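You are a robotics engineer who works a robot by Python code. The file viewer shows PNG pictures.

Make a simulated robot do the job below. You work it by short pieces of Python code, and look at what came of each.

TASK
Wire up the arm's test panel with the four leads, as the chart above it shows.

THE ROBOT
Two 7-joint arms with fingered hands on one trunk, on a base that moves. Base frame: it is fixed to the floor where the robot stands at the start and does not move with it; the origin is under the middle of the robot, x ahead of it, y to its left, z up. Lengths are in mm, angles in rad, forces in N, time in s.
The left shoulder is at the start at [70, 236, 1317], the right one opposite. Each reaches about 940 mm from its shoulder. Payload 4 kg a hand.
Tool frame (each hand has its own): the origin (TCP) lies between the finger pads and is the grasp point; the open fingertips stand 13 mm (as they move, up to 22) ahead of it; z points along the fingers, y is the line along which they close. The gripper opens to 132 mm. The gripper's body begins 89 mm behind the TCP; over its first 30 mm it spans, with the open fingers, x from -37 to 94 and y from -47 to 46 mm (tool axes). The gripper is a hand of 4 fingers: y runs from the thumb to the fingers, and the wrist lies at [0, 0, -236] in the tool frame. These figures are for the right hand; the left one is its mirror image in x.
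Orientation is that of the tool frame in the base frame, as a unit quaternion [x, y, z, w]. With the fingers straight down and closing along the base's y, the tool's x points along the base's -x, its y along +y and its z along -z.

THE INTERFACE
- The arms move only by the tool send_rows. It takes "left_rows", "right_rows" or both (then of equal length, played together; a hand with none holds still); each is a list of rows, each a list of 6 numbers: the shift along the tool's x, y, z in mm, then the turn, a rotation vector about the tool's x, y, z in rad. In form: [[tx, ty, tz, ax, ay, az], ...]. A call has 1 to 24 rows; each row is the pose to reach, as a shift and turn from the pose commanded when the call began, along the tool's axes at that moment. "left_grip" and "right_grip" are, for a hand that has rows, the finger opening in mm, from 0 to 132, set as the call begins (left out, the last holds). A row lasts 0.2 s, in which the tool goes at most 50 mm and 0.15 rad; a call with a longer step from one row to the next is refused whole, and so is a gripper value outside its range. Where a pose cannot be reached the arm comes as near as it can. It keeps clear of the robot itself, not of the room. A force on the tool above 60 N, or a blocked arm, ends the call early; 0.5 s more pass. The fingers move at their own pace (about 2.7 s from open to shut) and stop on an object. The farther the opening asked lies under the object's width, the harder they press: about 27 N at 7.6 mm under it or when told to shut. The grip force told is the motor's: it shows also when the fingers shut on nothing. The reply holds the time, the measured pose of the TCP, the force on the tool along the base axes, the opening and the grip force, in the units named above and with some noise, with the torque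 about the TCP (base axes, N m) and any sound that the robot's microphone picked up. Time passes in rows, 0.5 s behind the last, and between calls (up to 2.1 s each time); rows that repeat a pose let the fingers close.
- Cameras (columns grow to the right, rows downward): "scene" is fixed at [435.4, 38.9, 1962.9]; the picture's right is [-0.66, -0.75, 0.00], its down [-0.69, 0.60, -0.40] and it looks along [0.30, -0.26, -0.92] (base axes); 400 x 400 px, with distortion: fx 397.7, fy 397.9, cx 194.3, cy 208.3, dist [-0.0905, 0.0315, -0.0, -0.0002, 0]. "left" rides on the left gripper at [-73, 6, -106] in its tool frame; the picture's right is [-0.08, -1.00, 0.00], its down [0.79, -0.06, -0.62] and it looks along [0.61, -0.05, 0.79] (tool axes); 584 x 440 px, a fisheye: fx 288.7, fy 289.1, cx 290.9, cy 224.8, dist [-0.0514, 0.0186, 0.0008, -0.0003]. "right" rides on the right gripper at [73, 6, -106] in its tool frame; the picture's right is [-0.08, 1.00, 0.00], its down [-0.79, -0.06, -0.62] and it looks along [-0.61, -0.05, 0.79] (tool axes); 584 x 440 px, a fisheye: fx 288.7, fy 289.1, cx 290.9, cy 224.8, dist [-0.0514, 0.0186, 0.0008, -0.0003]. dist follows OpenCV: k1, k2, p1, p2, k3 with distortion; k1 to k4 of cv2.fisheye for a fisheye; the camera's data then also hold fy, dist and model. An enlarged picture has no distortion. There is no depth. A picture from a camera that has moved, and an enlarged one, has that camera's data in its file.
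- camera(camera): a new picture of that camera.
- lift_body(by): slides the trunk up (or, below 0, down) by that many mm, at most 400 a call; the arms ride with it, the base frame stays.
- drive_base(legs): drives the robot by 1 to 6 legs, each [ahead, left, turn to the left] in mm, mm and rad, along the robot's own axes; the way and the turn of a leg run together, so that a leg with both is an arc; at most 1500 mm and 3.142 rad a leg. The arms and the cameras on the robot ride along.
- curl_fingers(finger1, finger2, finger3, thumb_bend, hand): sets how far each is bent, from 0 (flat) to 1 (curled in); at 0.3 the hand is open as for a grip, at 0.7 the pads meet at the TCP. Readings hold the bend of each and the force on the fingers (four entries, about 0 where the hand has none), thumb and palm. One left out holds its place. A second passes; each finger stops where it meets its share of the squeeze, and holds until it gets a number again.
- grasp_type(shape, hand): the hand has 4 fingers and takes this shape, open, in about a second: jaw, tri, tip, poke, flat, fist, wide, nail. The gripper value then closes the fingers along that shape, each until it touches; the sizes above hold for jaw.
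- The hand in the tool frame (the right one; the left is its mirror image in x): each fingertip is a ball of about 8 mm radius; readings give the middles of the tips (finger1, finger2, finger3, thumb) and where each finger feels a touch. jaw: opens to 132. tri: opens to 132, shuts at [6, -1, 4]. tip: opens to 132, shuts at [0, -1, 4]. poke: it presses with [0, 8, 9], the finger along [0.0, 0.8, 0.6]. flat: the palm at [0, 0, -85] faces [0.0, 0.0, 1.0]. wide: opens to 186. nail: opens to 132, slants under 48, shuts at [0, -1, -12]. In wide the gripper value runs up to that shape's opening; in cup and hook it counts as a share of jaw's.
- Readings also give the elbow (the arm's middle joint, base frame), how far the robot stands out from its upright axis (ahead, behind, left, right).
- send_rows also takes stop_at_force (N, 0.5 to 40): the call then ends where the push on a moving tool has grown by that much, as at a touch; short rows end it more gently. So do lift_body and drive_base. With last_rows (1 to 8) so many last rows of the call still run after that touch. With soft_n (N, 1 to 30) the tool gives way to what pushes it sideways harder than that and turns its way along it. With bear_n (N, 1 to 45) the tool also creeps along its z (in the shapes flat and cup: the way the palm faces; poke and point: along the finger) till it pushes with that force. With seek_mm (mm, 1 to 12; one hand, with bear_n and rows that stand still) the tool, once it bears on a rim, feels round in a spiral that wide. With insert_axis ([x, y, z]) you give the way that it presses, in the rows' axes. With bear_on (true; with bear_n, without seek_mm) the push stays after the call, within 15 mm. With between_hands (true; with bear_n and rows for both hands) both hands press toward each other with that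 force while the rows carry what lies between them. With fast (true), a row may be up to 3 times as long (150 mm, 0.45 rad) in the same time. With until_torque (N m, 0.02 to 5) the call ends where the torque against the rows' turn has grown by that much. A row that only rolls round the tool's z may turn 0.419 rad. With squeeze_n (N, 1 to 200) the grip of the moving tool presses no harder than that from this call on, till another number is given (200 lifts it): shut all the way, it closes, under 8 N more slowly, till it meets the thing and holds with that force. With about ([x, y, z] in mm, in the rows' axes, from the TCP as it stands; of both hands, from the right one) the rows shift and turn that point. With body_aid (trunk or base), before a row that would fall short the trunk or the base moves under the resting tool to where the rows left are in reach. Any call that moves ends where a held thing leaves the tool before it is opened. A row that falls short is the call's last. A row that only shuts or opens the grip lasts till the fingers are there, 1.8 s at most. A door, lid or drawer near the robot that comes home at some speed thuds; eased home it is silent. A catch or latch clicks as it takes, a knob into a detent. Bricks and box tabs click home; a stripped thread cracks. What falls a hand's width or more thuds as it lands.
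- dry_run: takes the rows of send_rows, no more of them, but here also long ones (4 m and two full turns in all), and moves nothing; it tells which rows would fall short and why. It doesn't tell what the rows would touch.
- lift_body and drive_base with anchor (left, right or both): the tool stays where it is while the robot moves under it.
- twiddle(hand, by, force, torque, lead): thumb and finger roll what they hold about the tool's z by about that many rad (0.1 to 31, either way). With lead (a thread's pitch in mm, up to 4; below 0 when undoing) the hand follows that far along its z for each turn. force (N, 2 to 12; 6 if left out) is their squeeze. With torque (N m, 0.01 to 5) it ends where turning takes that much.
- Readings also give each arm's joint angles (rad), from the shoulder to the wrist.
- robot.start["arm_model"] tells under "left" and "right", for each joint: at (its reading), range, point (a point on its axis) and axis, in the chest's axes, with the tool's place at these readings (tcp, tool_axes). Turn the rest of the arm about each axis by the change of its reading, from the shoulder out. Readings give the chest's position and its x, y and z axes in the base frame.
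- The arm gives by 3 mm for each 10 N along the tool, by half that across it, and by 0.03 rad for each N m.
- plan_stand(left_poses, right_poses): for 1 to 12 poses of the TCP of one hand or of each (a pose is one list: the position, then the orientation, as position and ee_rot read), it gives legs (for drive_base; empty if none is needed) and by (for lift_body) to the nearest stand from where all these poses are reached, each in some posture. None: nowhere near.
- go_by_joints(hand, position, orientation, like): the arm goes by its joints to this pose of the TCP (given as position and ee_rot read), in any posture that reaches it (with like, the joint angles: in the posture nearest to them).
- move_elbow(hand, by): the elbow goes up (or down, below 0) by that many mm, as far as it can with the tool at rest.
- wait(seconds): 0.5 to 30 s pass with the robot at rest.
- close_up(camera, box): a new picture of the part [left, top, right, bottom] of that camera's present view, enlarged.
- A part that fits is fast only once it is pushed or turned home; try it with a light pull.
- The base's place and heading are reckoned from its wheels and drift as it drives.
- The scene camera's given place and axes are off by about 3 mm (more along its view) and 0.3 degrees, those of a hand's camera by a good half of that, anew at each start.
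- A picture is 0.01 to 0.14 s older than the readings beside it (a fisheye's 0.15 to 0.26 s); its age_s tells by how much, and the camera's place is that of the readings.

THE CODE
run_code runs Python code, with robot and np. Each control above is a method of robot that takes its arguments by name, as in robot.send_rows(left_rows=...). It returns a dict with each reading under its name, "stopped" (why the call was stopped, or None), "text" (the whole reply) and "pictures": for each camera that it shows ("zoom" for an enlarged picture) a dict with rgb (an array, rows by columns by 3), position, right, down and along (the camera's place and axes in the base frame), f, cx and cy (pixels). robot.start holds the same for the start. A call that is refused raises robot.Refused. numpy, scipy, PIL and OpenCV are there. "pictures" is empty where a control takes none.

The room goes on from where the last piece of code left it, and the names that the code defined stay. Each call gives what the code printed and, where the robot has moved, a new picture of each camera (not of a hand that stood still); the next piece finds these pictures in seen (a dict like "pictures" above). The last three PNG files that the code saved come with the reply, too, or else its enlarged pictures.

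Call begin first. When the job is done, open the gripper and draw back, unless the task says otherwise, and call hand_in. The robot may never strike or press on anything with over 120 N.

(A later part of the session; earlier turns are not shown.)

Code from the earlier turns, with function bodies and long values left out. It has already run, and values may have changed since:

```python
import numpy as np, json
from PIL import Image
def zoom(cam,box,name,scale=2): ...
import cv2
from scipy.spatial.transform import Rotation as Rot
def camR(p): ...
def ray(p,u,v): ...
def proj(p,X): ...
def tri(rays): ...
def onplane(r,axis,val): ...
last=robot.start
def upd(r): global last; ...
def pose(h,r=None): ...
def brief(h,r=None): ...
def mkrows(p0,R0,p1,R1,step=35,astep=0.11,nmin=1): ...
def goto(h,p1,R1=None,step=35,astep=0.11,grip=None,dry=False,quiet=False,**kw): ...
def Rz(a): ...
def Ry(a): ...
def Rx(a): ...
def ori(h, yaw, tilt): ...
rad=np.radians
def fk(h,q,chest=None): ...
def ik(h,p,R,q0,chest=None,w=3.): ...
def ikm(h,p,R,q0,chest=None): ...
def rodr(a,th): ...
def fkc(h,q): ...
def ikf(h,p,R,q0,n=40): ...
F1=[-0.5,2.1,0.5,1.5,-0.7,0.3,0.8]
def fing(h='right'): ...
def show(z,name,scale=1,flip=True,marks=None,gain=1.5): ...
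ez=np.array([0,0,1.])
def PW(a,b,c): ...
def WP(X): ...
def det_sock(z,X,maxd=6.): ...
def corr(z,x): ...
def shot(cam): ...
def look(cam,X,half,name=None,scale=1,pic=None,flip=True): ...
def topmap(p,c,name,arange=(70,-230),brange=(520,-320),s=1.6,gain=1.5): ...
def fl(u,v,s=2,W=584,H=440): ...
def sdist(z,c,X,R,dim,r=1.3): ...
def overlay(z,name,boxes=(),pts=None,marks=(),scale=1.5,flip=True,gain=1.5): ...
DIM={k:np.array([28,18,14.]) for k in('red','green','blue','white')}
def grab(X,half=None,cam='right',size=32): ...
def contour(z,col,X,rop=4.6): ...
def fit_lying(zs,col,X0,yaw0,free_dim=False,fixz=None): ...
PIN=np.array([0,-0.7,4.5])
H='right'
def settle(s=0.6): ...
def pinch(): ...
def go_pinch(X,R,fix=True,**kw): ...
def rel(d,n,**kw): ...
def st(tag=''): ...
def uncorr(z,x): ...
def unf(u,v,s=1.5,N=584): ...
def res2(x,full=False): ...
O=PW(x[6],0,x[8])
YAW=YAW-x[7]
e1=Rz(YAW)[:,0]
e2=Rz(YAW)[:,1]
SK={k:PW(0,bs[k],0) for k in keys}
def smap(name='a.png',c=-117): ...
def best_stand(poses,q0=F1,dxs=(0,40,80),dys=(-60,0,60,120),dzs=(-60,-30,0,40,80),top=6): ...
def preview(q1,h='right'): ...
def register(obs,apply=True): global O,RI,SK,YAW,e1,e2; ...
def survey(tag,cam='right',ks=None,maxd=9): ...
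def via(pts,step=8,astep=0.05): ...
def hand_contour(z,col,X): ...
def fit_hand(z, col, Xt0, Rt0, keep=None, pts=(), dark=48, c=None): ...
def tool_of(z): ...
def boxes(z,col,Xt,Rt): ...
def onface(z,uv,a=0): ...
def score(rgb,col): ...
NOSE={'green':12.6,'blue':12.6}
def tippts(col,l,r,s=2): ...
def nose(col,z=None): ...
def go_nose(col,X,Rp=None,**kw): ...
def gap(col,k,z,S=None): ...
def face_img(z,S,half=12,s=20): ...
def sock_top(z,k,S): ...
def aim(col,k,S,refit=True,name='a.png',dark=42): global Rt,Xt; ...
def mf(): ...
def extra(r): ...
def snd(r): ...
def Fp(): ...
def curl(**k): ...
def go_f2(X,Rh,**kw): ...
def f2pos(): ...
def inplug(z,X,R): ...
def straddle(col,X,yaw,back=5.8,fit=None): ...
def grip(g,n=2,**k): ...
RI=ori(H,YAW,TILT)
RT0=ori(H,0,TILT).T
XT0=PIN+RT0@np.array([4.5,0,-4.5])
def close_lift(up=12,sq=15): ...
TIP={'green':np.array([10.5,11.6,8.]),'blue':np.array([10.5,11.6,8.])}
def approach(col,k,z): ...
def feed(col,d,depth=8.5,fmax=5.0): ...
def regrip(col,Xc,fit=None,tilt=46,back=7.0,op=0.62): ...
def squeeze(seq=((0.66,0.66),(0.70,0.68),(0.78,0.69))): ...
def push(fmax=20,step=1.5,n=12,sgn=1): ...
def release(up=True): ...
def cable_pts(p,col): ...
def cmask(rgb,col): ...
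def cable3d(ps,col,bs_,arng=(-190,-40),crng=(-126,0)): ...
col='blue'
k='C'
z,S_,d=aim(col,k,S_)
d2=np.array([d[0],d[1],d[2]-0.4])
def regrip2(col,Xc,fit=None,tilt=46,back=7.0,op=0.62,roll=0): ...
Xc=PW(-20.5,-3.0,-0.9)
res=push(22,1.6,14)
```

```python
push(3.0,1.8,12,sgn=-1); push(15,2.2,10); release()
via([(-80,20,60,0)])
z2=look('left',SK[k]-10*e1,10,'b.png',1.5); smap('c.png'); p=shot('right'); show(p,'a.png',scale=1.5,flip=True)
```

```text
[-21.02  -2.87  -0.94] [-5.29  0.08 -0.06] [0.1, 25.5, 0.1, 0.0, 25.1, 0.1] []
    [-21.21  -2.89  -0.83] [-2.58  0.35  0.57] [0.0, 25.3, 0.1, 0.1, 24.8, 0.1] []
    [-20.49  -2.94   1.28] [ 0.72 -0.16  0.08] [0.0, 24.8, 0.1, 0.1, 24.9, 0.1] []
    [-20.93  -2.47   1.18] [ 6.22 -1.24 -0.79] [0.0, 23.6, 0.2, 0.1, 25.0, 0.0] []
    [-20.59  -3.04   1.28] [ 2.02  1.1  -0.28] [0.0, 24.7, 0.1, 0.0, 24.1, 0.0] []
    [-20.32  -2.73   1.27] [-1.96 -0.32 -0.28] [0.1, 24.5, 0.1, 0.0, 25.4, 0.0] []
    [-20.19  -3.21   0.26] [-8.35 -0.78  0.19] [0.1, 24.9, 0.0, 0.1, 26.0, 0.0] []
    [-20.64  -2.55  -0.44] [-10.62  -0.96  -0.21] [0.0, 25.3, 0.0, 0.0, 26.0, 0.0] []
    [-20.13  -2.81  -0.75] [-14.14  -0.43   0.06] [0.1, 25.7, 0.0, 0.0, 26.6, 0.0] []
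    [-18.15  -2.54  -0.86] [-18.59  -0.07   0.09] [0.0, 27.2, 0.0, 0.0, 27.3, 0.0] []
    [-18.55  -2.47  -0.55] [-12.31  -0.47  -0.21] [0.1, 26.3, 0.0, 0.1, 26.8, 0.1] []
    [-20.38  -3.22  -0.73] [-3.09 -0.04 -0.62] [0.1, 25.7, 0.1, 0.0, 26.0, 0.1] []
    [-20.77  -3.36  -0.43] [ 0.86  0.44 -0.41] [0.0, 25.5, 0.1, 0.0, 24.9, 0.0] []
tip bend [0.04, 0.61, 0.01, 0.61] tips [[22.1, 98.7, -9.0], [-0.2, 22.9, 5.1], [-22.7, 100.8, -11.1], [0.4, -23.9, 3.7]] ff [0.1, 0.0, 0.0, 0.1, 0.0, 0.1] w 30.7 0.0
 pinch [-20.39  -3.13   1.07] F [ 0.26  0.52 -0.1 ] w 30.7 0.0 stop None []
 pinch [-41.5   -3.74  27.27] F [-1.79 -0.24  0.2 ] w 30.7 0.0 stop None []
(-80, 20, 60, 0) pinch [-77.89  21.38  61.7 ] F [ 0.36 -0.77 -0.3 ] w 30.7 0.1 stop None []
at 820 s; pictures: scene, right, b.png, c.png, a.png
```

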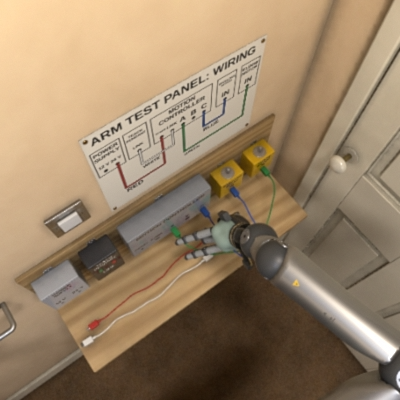

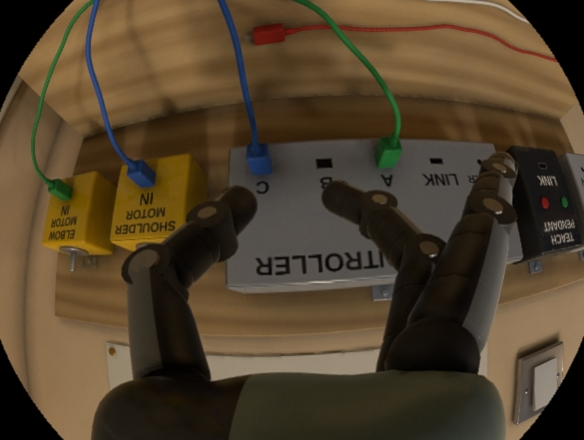

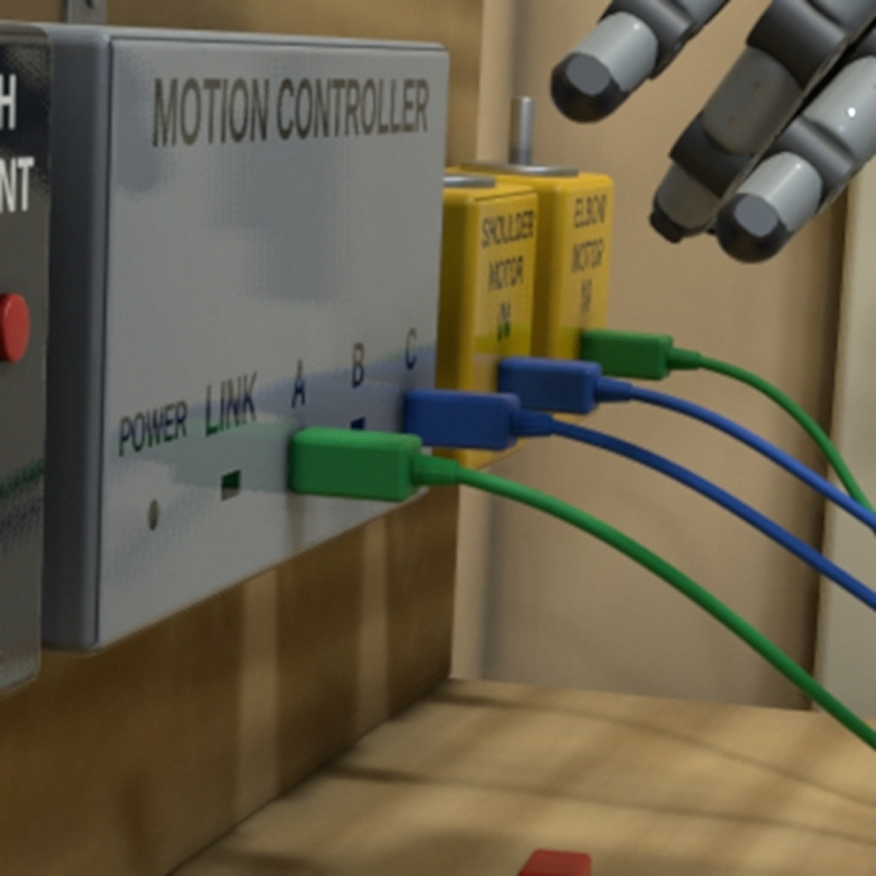

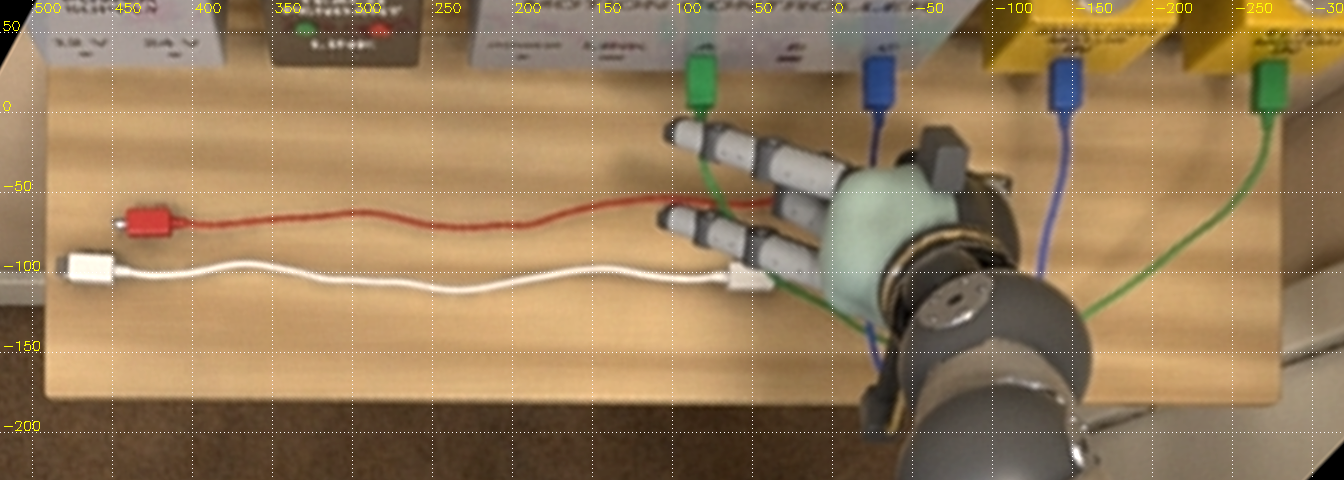

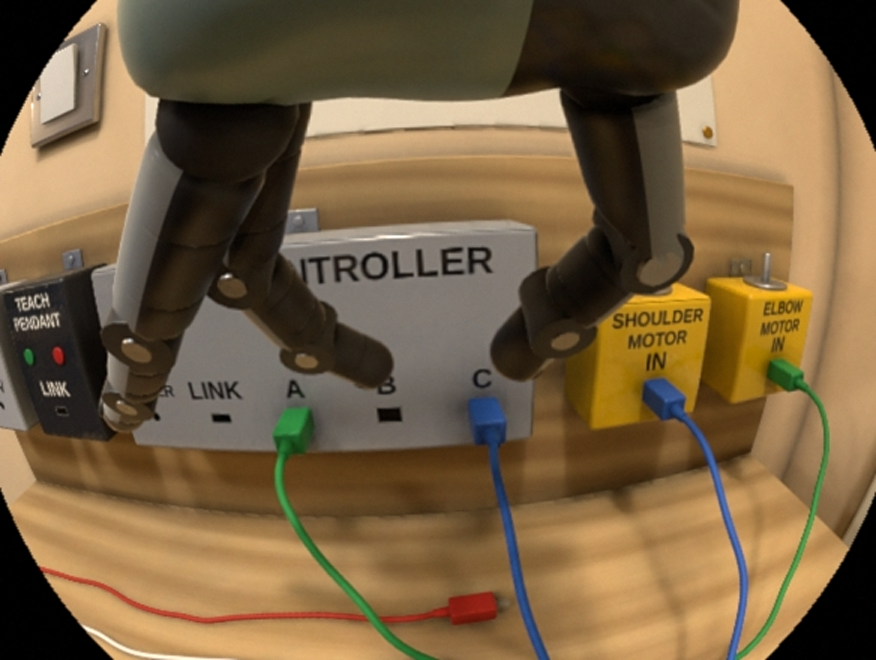

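```python
def P_(a,b,c,y,t=35): return (PW(a,b,c),ori(H,YAW+rad(y),rad(t)))
seqL=[P_(-100,300,40,0),P_(-100,400,0,45),P_(-95,455,-113,90),P_(-240,455,-90,105),P_(-155,475,-113,92),P_(-66,418,-113,90),P_(-130,540,-60,90),P_(-110,470,0,45),P_(-28,393,3,0),P_(-22,393,0,0,46)]
seqR=[P_(-100,300,40,0),P_(-120,200,0,-45),P_(-75,140,-113,-80),P_(-120,190,0,-45),P_(-28,198,3,0),P_(-22,198,0,0,46),P_(-150,100,0,-45),P_(-200,70,-100,-90),P_(-106,70,-113,-90)]
import io,contextlib
def margins(poses,d,q0=F1):
    cc=np.array(last['chest position'])+d; q=q0; ms=[]; qs=[]
    for X,R in poses:
        q,e,el,m=ikf(H,X-R@PIN-cc,R,q,25); ms.append(round(m,2) if e<1 else -1); qs.append(q)
    return ms,qs
print(last['chest position'],[k for k in last if 'base' in k], last.get('base_position'))
for dx in (0,30):
  for dy in (80,130,180,240):
    for dz in (0,30):
        print((dx,dy,dz),'L',[float(m) for m in margins(seqL,np.array([dx,dy,dz]))[0]],'R',[float(m) for m in margins(seqR,np.array([dx,dy,dz]))[0]])
```

```text
[177.5, 280.7, 1085.7] [] None
(0, 80, 0) L [0.18, 0.26, 0.25, 0.22, 0.3, 0.25, 0.19, 0.22, 0.17, 0.21] R [0.18, 0.18, 0.06, 0.19, 0.49, 0.37, 0.24, 0.18, 0.13]
(0, 80, 30) L [0.15, 0.25, 0.23, 0.23, 0.27, 0.22, 0.17, 0.2, 0.17, 0.2] R [0.15, 0.19, 0.07, 0.21, 0.47, 0.37, 0.22, 0.2, 0.14]
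(0, 130, 0) L [0.23, 0.31, 0.3, 0.26, 0.38, 0.3, 0.27, 0.24, 0.26, 0.27] R [0.23, 0.25, 0.13, 0.27, 0.52, 0.46, 0.33, 0.24, 0.18]
(0, 130, 30) L [0.21, 0.3, 0.29, 0.27, 0.35, 0.26, 0.25, 0.22, 0.26, 0.27] R [0.21, 0.27, 0.13, 0.28, 0.56, 0.46, 0.33, 0.26, 0.19]
(0, 180, 0) L [0.31, 0.39, 0.35, 0.33, 0.45, 0.34, 0.34, 0.28, 0.35, 0.3] R [0.31, 0.3, 0.19, 0.31, 0.53, 0.57, 0.36, 0.28, 0.23]
(0, 180, 30) L [0.29, 0.38, 0.33, 0.34, 0.43, 0.28, 0.32, 0.26, 0.35, 0.29] R [0.29, 0.32, 0.2, 0.33, 0.57, 0.56, 0.39, 0.29, 0.24]
(0, 240, 0) L [0.34, 0.51, 0.4, 0.43, 0.52, 0.35, 0.42, 0.36, 0.44, 0.36] R [0.34, 0.33, 0.25, 0.35, 0.55, 0.69, 0.4, 0.3, 0.28]
(0, 240, 30) L [0.32, 0.14, 0.14, 0.09, 0.28, 0.24, 0.34, 0.29, 0.18, 0.37] R [0.32, 0.33, 0.26, 0.37, 0.59, 0.71, 0.45, 0.29, 0.28]
(30, 80, 0) L [0.08, 0.17, 0.3, 0.12, 0.3, 0.31, 0.22, 0.12, 0.19, 0.17] R [0.08, 0.13, 0.09, 0.13, 0.39, 0.28, 0.15, 0.19, 0.15]
(30, 80, 30) L [0.05, 0.15, 0.28, 0.14, 0.32, 0.28, 0.2, 0.11, 0.19, 0.16] R [0.05, 0.11, 0.09, 0.12, 0.38, 0.28, 0.14, 0.22, 0.17]
(30, 130, 0) L [0.14, 0.22, 0.36, 0.17, 0.34, 0.36, 0.31, 0.14, 0.29, 0.17] R [0.14, 0.18, 0.15, 0.2, 0.49, 0.38, 0.26, 0.25, 0.21]
(30, 130, 30) L [0.12, 0.21, 0.34, 0.18, 0.35, 0.33, 0.29, 0.12, 0.27, 0.17] R [0.12, 0.17, 0.17, 0.18, 0.47, 0.37, 0.24, 0.27, 0.23]
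(30, 180, 0) L [0.23, 0.31, 0.42, 0.24, 0.4, 0.41, 0.4, 0.19, 0.32, 0.2] R [0.23, 0.27, 0.22, 0.28, 0.55, 0.48, 0.37, 0.29, 0.26]
(30, 180, 30) L [0.2, 0.29, 0.41, 0.25, 0.41, 0.36, 0.38, 0.17, 0.3, 0.2] R [0.2, 0.25, 0.23, 0.27, 0.58, 0.48, 0.37, 0.3, 0.29]
(30, 240, 0) L [-1.0, 0.12, 0.47, 0.37, 0.5, 0.43, 0.46, 0.28, 0.39, 0.27] R [-1.0, 0.15, 0.3, 0.35, 0.56, 0.63, 0.42, 0.31, 0.33]
(30, 240, 30) L [-1.0, 0.18, 0.36, 0.29, 0.52, 0.35, 0.47, 0.27, 0.37, 0.27] R [-1.0, -1.0, 0.29, 0.35, 0.62, 0.63, 0.45, 0.3, 0.35]
at 820 s; pictures: none, as the robot has not moved
```

```python
print(last['text'])
r=upd(robot.drive_base(legs=[[5,190,0]])); print(r['stopped']); st(); print(r['chest position']); brief('left')
p=shot('left'); show(p,'b.png',scale=1.5)
```

```text
t: 819.8
left_position: [629.4, 437.9, 1010.5]
left_ee_rot: [0.691, -0.637, 0.251, 0.232]
left_wrist_force: [0.4, 0.2, -0.4]
left_ft_torque: [0.02, 0.0, -0.01]
left_gripper_width: 131.9
left_gripper_force: 0.1
left_shape: jaw
left_bend: [0.3, 0.3, 0.3, 0.3]
left_finger forces: [0.0, 0.1, 0.0, 0.0, 0.0, 0.0]
left_fingertips: [[-22.3, 73.8, 4.8], [-0.1, 73.3, 4.7], [23.5, 74.1, 4.1], [-0.2, -76.7, 3.9]]
left_joint angles: [2.22, 1.169, -1.798, 2.114, -1.023, 0.689, -0.201]
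left_elbow: [383.4, 824.0, 1179.9]
right_position: [682.1, -242.2, 1010.5]
right_ee_rot: [0.037, 0.953, -0.01, 0.302]
right_wrist_force: [0.3, -0.8, -0.3]
right_ft_torque: [-0.01, 0.01, 0.0]
right_gripper_width: 30.7
right_gripper_force: 0.1
right_shape: tip
right_bend: [0.02, 0.61, 0.01, 0.61]
right_finger forces: [0.0, 0.1, 0.1, 0.0, 0.0, 0.0]
right_fingertips: [[22.5, 99.9, -9.4], [-0.2, 22.9, 5.1], [-22.7, 100.8, -11.1], [0.5, -25.2, 3.6]]
right_joint angles: [0.29, 2.243, -0.29, 2.009, -0.737, 0.288, 0.653]
right_elbow: [210.2, -231.9, 1295.5]
right joints allow a turn about the tool's z of: [2.443, -3.84]
trunk travel left (down, up): [-566.0, 374.0]
robot x, y, heading: [174.7, 281.9, -0.006]
stands out: [542.0, 288.0, 617.0, 589.0]
chest position: [177.5, 280.7, 1085.7]
chest axes: [[1.0, -0.0047, -0.0023], [0.0047, 1.0, 0.0005], [0.0023, -0.0005, 1.0]]
None
 pinch [-88.36 209.03  61.5 ] F [0.48 0.34 0.  ] w 30.7 0.0 stop None []
[181.0, 469.4, 1086.9]
left t 821.8 p [634.1, 626.3, 1010.6] F [-1.1, 0.0, 0.2] T [0.04, -0.02, 0.0] w 131.9 0.0 stop None elb [386.9, 1008.3, 1181.1] q [2.22, 1.171, -1.798, 2.114, -1.023, 0.689, -0.201]
at 822 s; pictures: scene, right, left, b.png
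```

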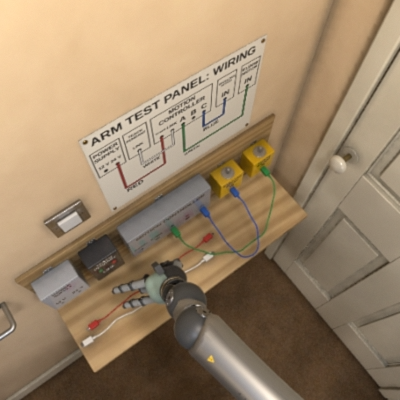

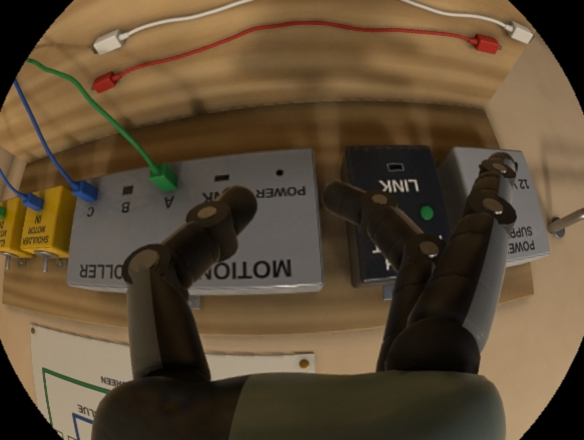

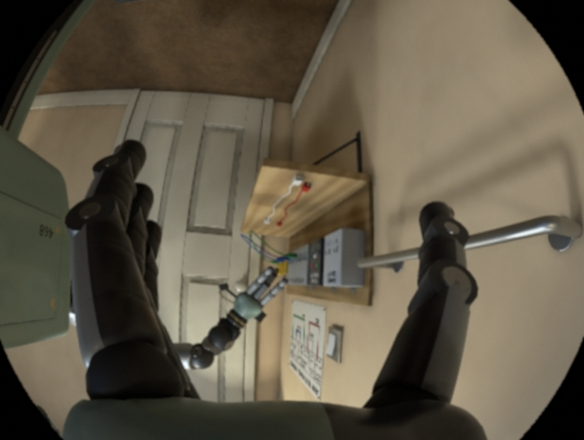

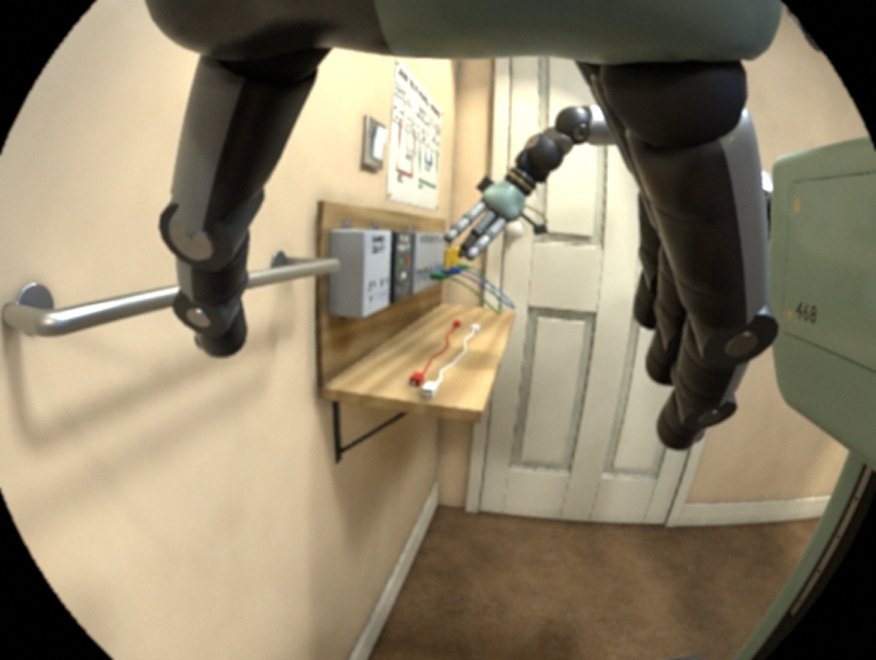

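```python
OBS=[]; ks=['B','LINK','POWER','pend','24V','12V']
for i,(a,b,c_) in enumerate([(-85,180,40),(-75,290,20),(-75,400,20)]):
    go_pinch(PW(a,b,c_),RI,step=12); survey('s%d'%i,ks=ks)
register(OBS); print(YAW,O); st()
p=shot('right'); show(p,'a.png',scale=1.5,marks=[SK[k] for k in ks])
```

```text
s0 [('B', 3.6, 105), ('POWER', 2.6, 31), ('pend', 2.9, 63)]
s1 [('LINK', 3.6, 69), ('POWER', 3.0, 30), ('pend', 3.4, 63), ('24V', 3.5, 32)]
s2 [('POWER', 2.4, 30), ('pend', 2.9, 61), ('24V', 3.0, 32)]
reg [-0.74 -3.04  0.25  0.91] res [[ 0.25 -0.49 -0.36  0.44 -0.03  0.38  0.17 -0.64  0.03  0.01]
 [-0.4  -0.29 -0.25 -0.02  0.01 -0.03 -0.01  0.44  0.34  0.25]]
-0.07900308303870275 [ 759.7  -273.29  945.37]
 pinch [-76.33 401.91  19.96] F [ 0.08  0.21 -0.7 ] w 30.6 0.1 stop None []
at 833 s; pictures: scene, right, a.png
```

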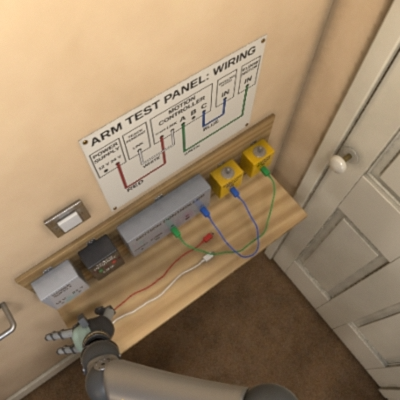

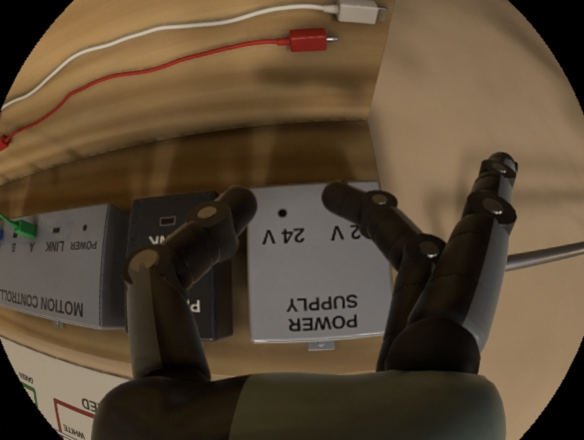

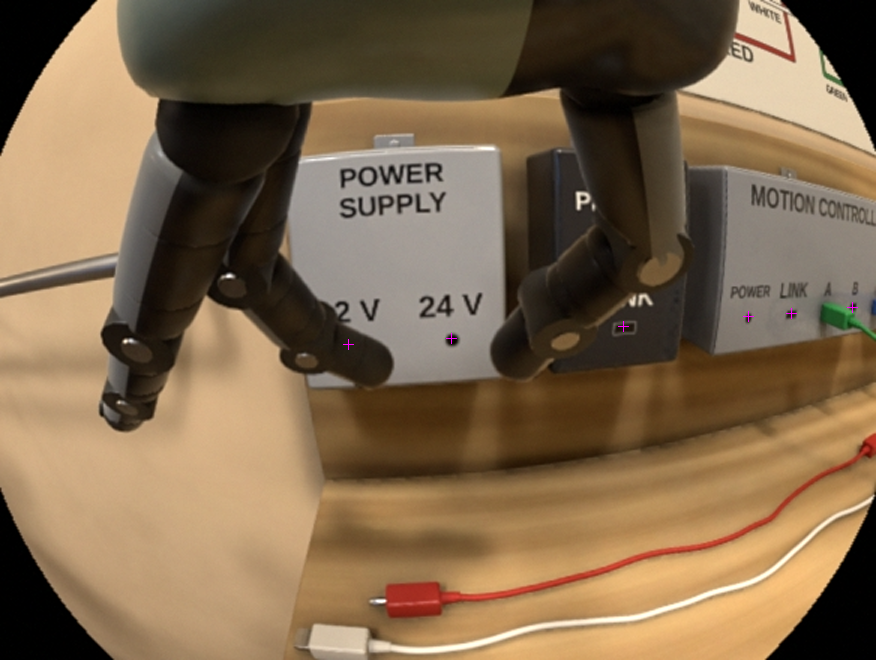

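```python
go_pinch(PW(-135,440,-30),RI,step=10); st(); settle(0.8)
p=shot('right')
zr=look('right',PW(-66,421,-118),50,pic=p); zw=look('right',PW(-95,458,-118),55,pic=p)
def fine(z,c,a0,b0,name,half=(22,35),s=14):
    A=np.arange(a0+half[0],a0-half[0],-1/s);B=np.arange(b0+half[1],b0-half[1],-1/s)
    X=O+A[:,None,None]*e1+B[None,:,None]*e2+c*ez
    uv=proj(z,X.reshape(-1,3)).reshape(len(A),len(B),2).astype(np.float32)
    im=np.clip(cv2.remap(z['rgb'],uv[...,0],uv[...,1],cv2.INTER_CUBIC)*1.4,0,255).astype(np.uint8)
    for a in range(int(A[-1])//5*5,int(A[0])+1,5):
        v=int((A[0]-a)*s)
        if 0<=v<len(A): im[v,::6]=255; cv2.putText(im,str(a),(2,v-2),0,0.45,(255,255,0))
    for b in range(int(B[-1])//5*5,int(B[0])+1,5):
        u=int((B[0]-b)*s)
        if 0<=u<len(B): im[::6,u]=255; cv2.putText(im,str(b),(u+2,12),0,0.45,(255,255,0))
    Image.fromarray(im).save(name)
fine(zr,-118,-66,421,'a.png'); fine(zw,-118,-95,458,'b.png'); print(WP(p['position']))
```

```text
pinch [-133.37  439.24  -28.66] F [-0.48 -0.24  0.5 ] w 30.6 0.1 stop None []
[-260.12  445.07   20.07]
at 837 s; pictures: scene, right, a.png, b.png
```

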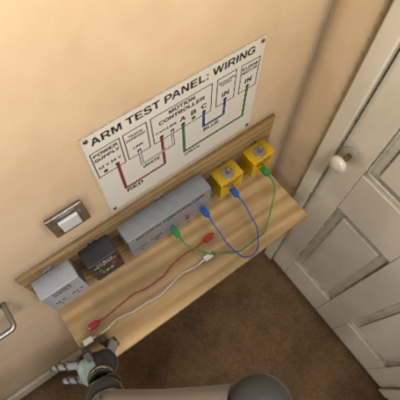

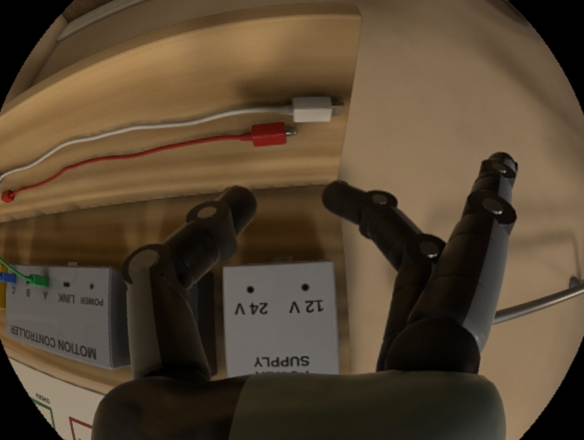

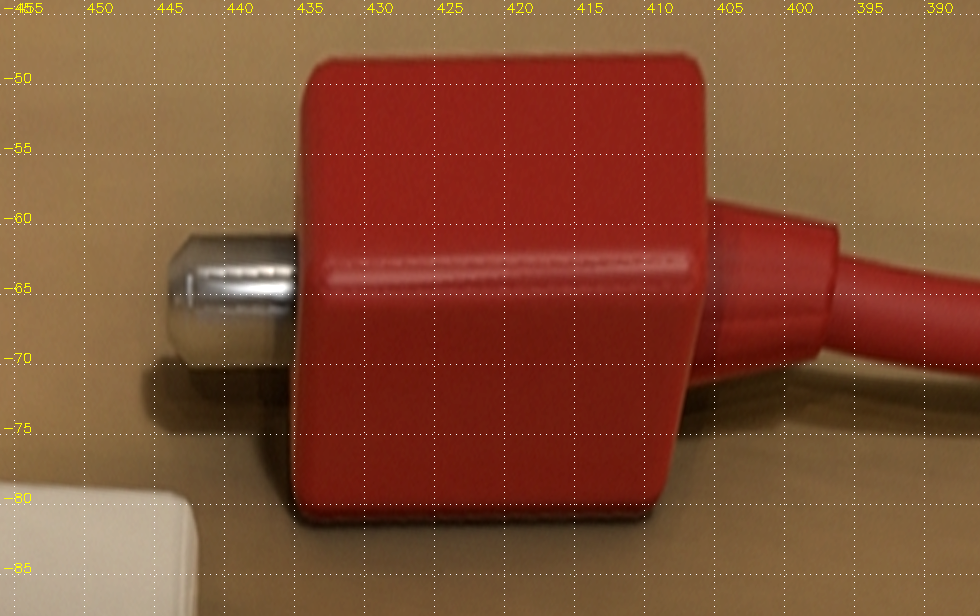

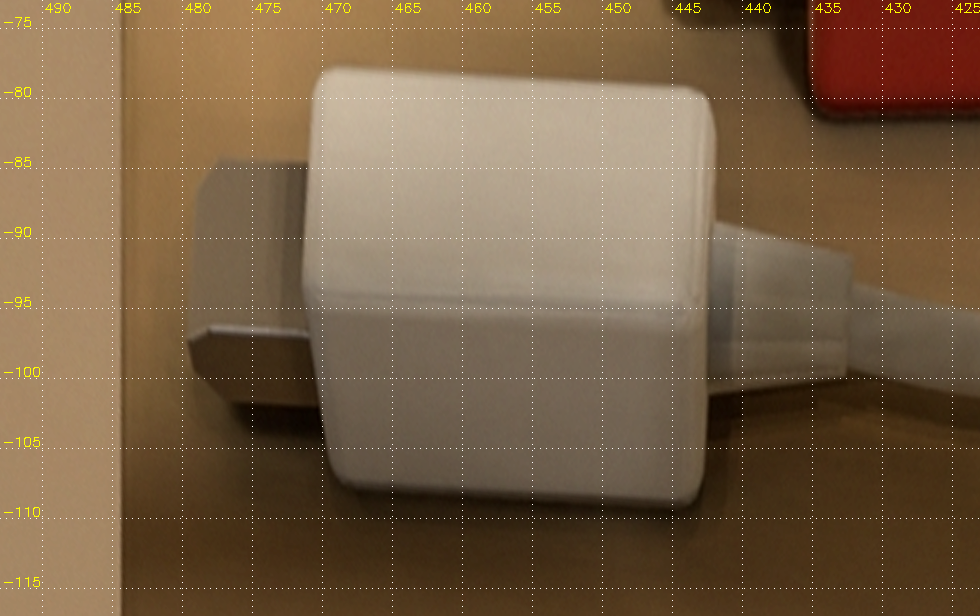

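```python
DIM['white']=np.array([27.4,15.4,13.5]); DIM['red']=np.array([27.4,15.4,13.5])
TIP['white']=np.array([7.6,12.1,4.5]); NOSE['white']=9.3
TIP['red']=np.array([8.0,5.4,5.4]); NOSE['red']=9.5
ok=via([(-120,450,-20,45),(-95,452,-50,87),(-94,452,-80,87)],step=10,astep=0.08); grip(24)
col='white'; X0=PW(-93.5,456.5,-118)
z=grab(X0); X,R,dim,cs=fit_lying([z],col,X0,YAW+rad(87),fixz=X0[2])
overlay(z,'a.png',[(X,R,DIM[col])],cs[0],marks=[pinch()])
```

```text
(-120, 450, -20, 45) pinch [-120.91  449.39  -21.75] F [ 0.08  0.31 -0.5 ] w 30.6 0.1 stop None []
(-95, 452, -50, 87) pinch [-94.13 453.04 -48.86] F [ 0.16  0.51 -0.5 ] w 30.6 0.1 stop None []
(-94, 452, -80, 87) pinch [-94.66 449.49 -81.16] F [-0.41  0.17  0.3 ] w 30.6 0.1 stop None []
tip bend [0.03, 0.63, 0.02, 0.64] tips [[22.5, 99.9, -9.4], [0.5, 19.2, 5.2], [-22.5, 100.2, -10.0], [0.9, -20.8, 3.8]] ff [0.1, 0.0, 0.1, 0.0, 0.1, 0.0] w 22.4 0.0
white abc [ -93.06  456.63 -118.  ] yaw 87.6 dim [27.4 15.4 13.5] inl 0.6 off [0.02 0.37]
at 845 s; pictures: scene, right, a.png
```

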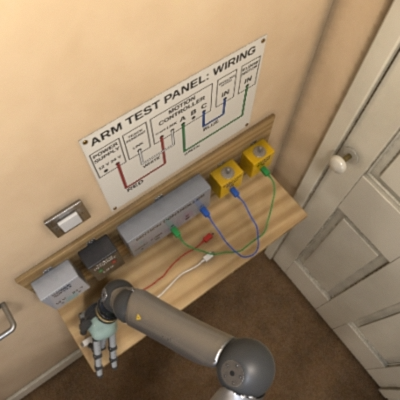

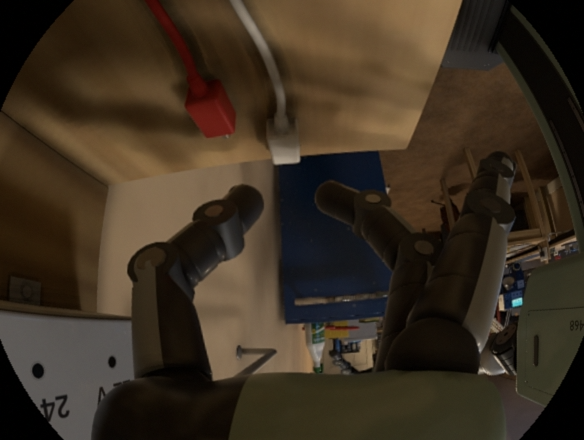

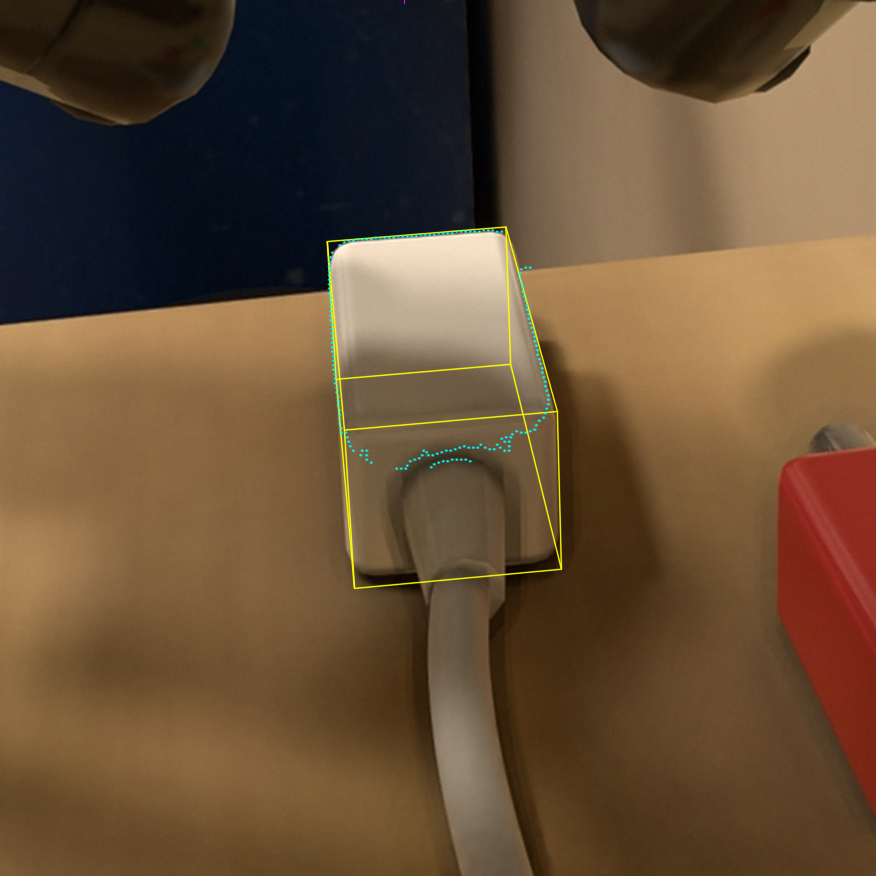

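```python
Xw=X.copy(); yaw=np.arctan2(R[1,0],R[0,0])
def fitfix(z,X,yaw): return fit_lying([z],col,X,yaw,fixz=PW(0,0,-118)[2])[:2]
X,R=straddle(col,Xw,yaw,back=1.5,fit=lambda z,X,y:(Xw,Rz(yaw)))
fing(); z2=look('left',pinch(),18,'b.png',1.5)
```

```text
pinch [ -94.34  454.43 -106.66] F [ 0.09  0.11 -0.9 ] w 22.9 0.1 stop None []
pinch in plug [-0.71  1.57 13.93]
touch pinch [ -93.33  454.2  -113.97] F [-0.56 -0.55 -0.5 ] w 25.2 0.1 stop stopped in row 11 (right hand): the force on the tool changed by as much as was asked; the commanded pose now lies on the row's line, as far along as the tool got []
None [-0.19  0.12  0.33]
pinch in plug [-1.35 -0.71  5.25]
tip bend [0.03, 0.63, 0.02, 0.62] tips [[22.5, 99.9, -9.4], [1.2, 20.1, 5.2], [-23.5, 100.4, -10.2], [-0.1, -22.3, 3.5]] ff [0.0, 0.0, 0.1, 0.0, 0.1, 0.1] w 25.2 0.0
at 853 s; pictures: scene, right, a.png, b.png
```

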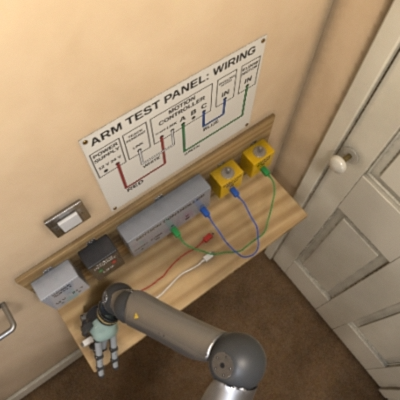

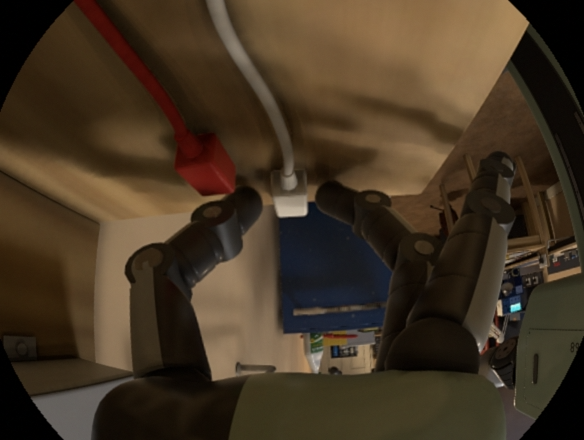

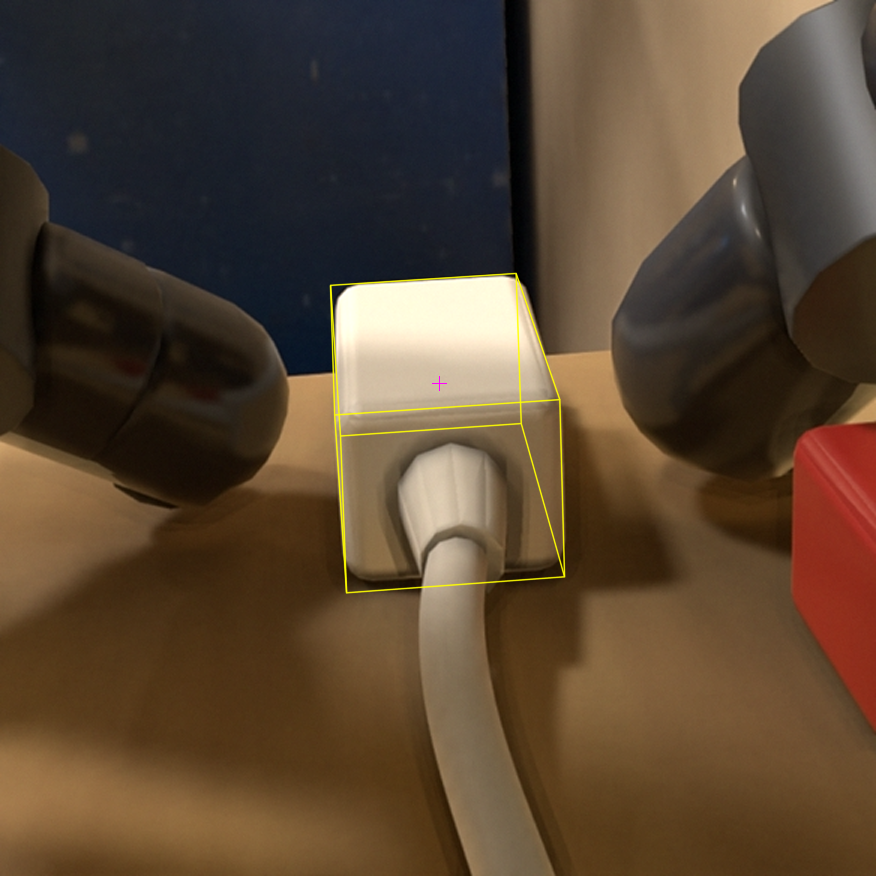

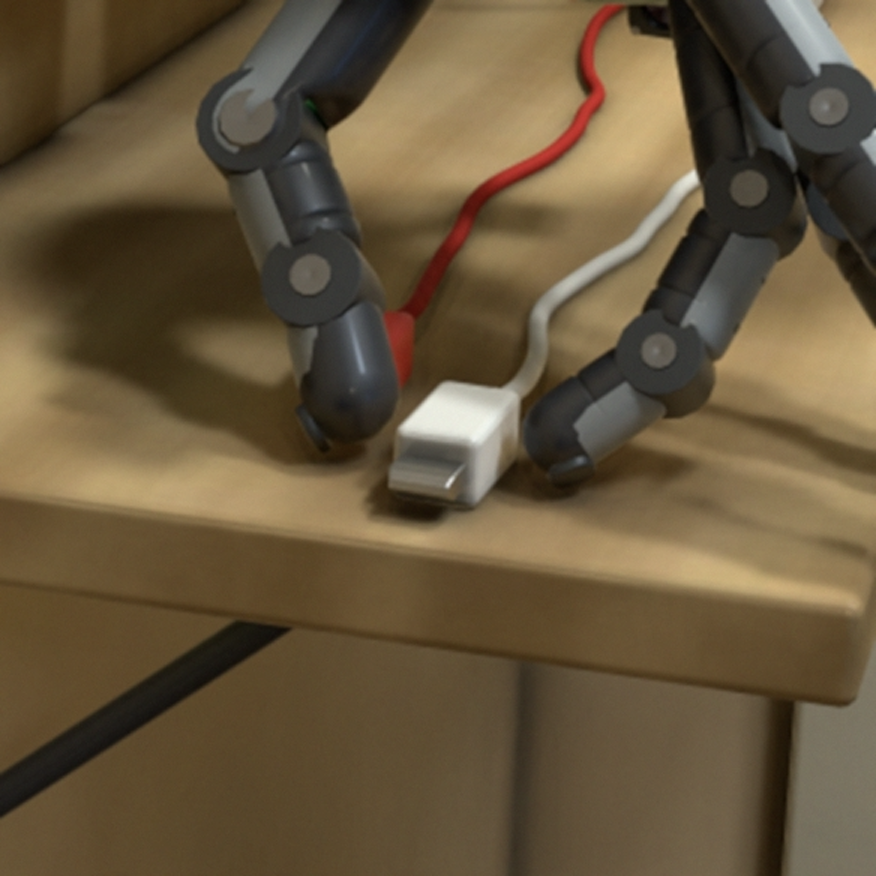

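```python
z=close_lift(); overlay(z,'a.png',boxes(z,col,XT0,RT0),scale=1.5)
ok=via([(-190,462,-102,97),(-190,482,-102,97)],step=5,astep=0.03); fing()
smap('c.png'); z2=look('left',PW(-130,350,-100),45,'b.png',1.5)
```

```text
tip bend [0.12, 0.68, 0.09, 0.65] tips [[22.5, 92.6, -2.4], [-0.6, 11.9, 4.9], [-23.2, 93.5, -4.9], [0.0, -15.6, 3.1]] ff [0.0, 12.9, 0.0, 0.0, 12.9, 0.1] w 13.6 15.5
tip bend [0.16, 0.68, 0.19, 0.65] tips [[23.1, 88.8, -1.4], [-0.1, 11.6, 5.2], [-22.3, 84.8, 1.2], [0.6, -15.4, 3.3]] ff [0.0, 12.9, 0.0, 0.0, 12.9, 0.0] w 13.4 15.2
[ 0.44 -0.17  0.03]
tip bend [0.27, 0.68, 0.26, 0.65] tips [[23.5, 78.1, 3.7], [-0.1, 11.6, 5.2], [-23.0, 77.7, 3.0], [0.6, -15.4, 3.3]] ff [0.0, 12.8, 0.0, 0.1, 13.0, 0.0] w 13.4 14.8
lift pinch [ -91.44  454.45 -102.37] F [ 0.63 -0.35  0.1 ] w 104.5 13.1 stop None []
fingers bend [0.02, 0.68, 0.0, 0.65] tips [[23.1, 100.9, -12.0], [-0.1, 11.6, 5.2], [-23.4, 102.9, -13.1], [0.6, -15.4, 3.3]] ff [0.1, 12.9, 0.0, 0.0, 12.9, 0.0] w 104.5 13.1
[None, [0.3, 6.5, 4.6], None, [-0.6, -8.9, 3.1]]
(-190, 462, -102, 97) pinch [-191.08  460.76 -102.86] F [ 0.06  0.51 -0.5 ] w 104.5 13.0 stop None []
(-190, 482, -102, 97) pinch [-190.85  481.95 -102.16] F [ 0.38  0.23 -0.3 ] w 104.5 12.7 stop None []
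fingers bend [0.02, 0.68, 0.0, 0.65] tips [[23.1, 100.9, -12.0], [-0.1, 11.6, 5.2], [-23.4, 102.9, -13.1], [0.6, -15.4, 3.3]] ff [0.1, 12.9, 0.0, 0.1, 12.9, 0.0] w 104.5 12.7
at 864 s; pictures: scene, right, a.png, c.png, b.png
```

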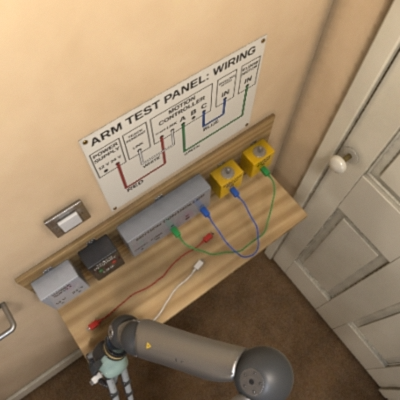

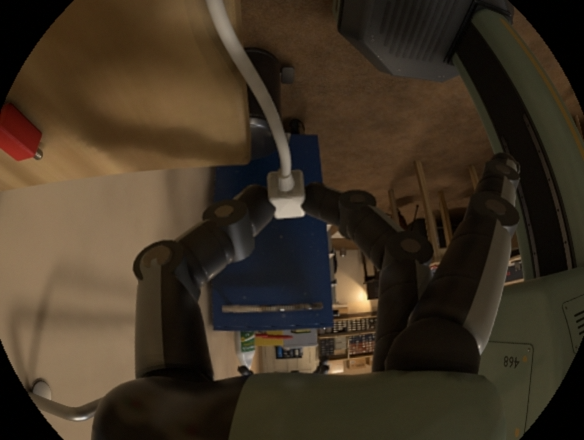

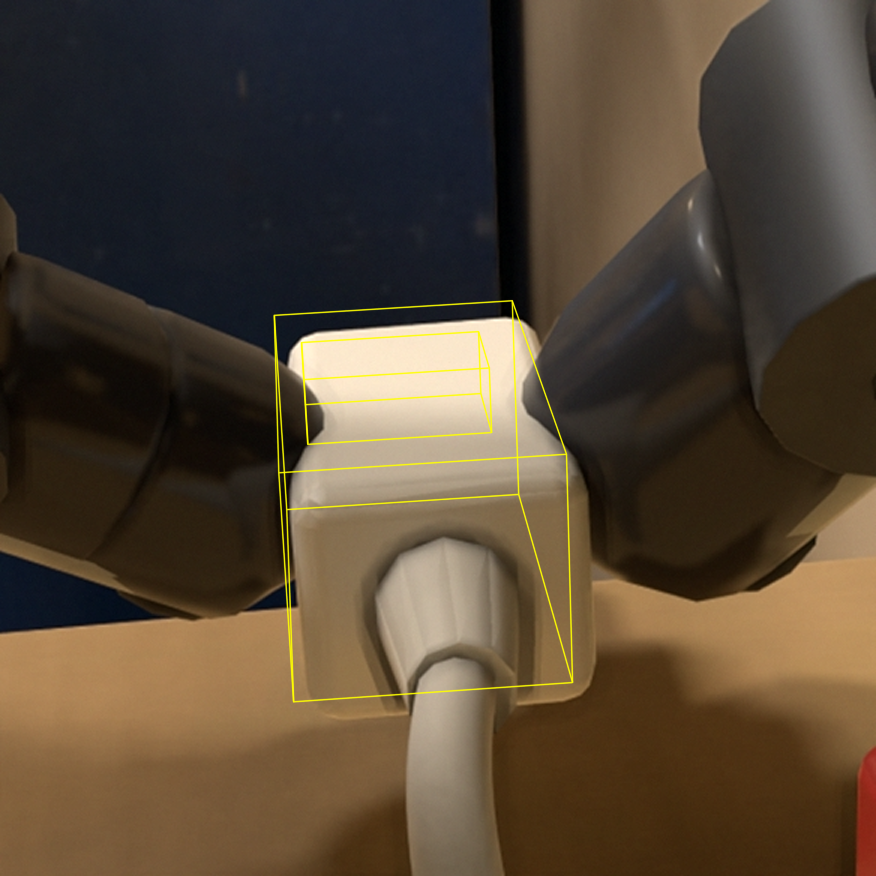

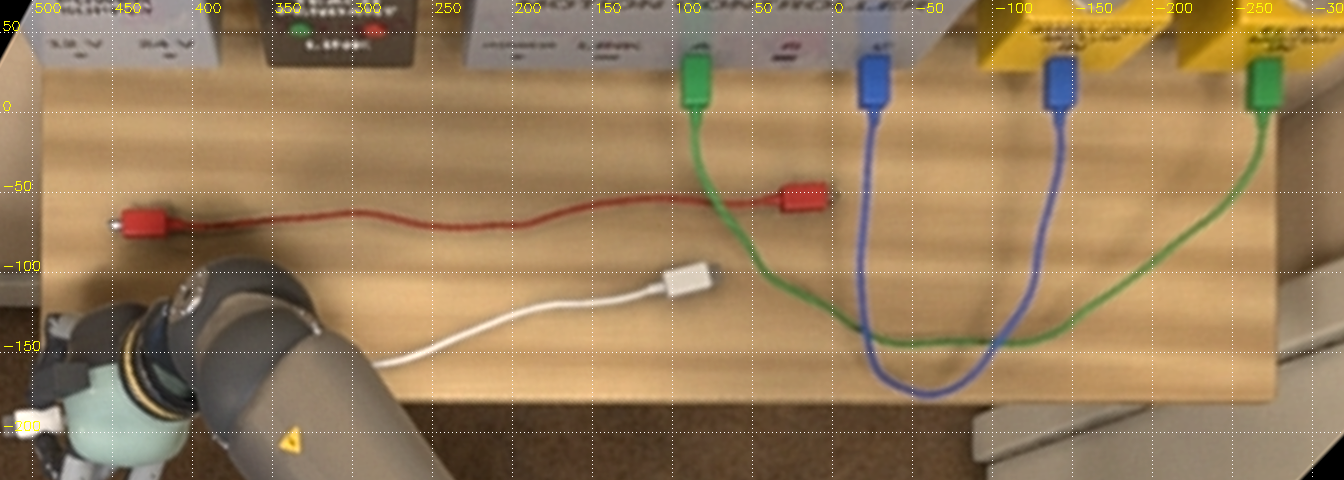

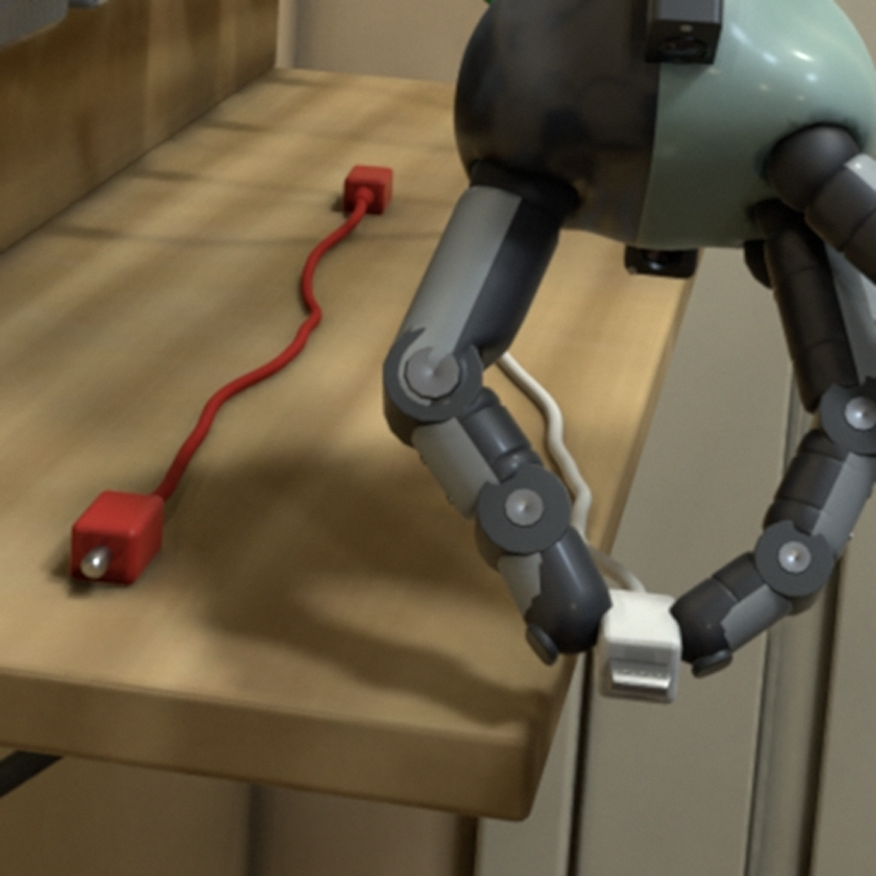

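```python
ok=via([(-150,481,-106,90),(-150,470,-108,90)],step=3,astep=0.03); fing()
smap('c.png'); p=shot('right'); show(p,'a.png',scale=1.5); z2=look('left',PW(-130,350,-100),45,'b.png',1.5)
```

```text
(-150, 481, -106, 90) pinch [-148.54  480.99 -104.06] F [ 0.15 -0.69  0.2 ] w 104.5 13.1 stop None []
(-150, 470, -108, 90) pinch [-150.3   470.83 -109.14] F [-0.35  0.57  0.2 ] w 104.5 12.9 stop None []
fingers bend [0.02, 0.68, 0.0, 0.65] tips [[23.1, 100.9, -12.0], [-0.1, 11.6, 5.2], [-23.4, 102.9, -13.1], [0.6, -15.4, 3.3]] ff [0.0, 13.0, 0.1, 0.0, 13.0, 0.1] w 104.5 12.9
at 869 s; pictures: scene, right, c.png, a.png, b.png
```

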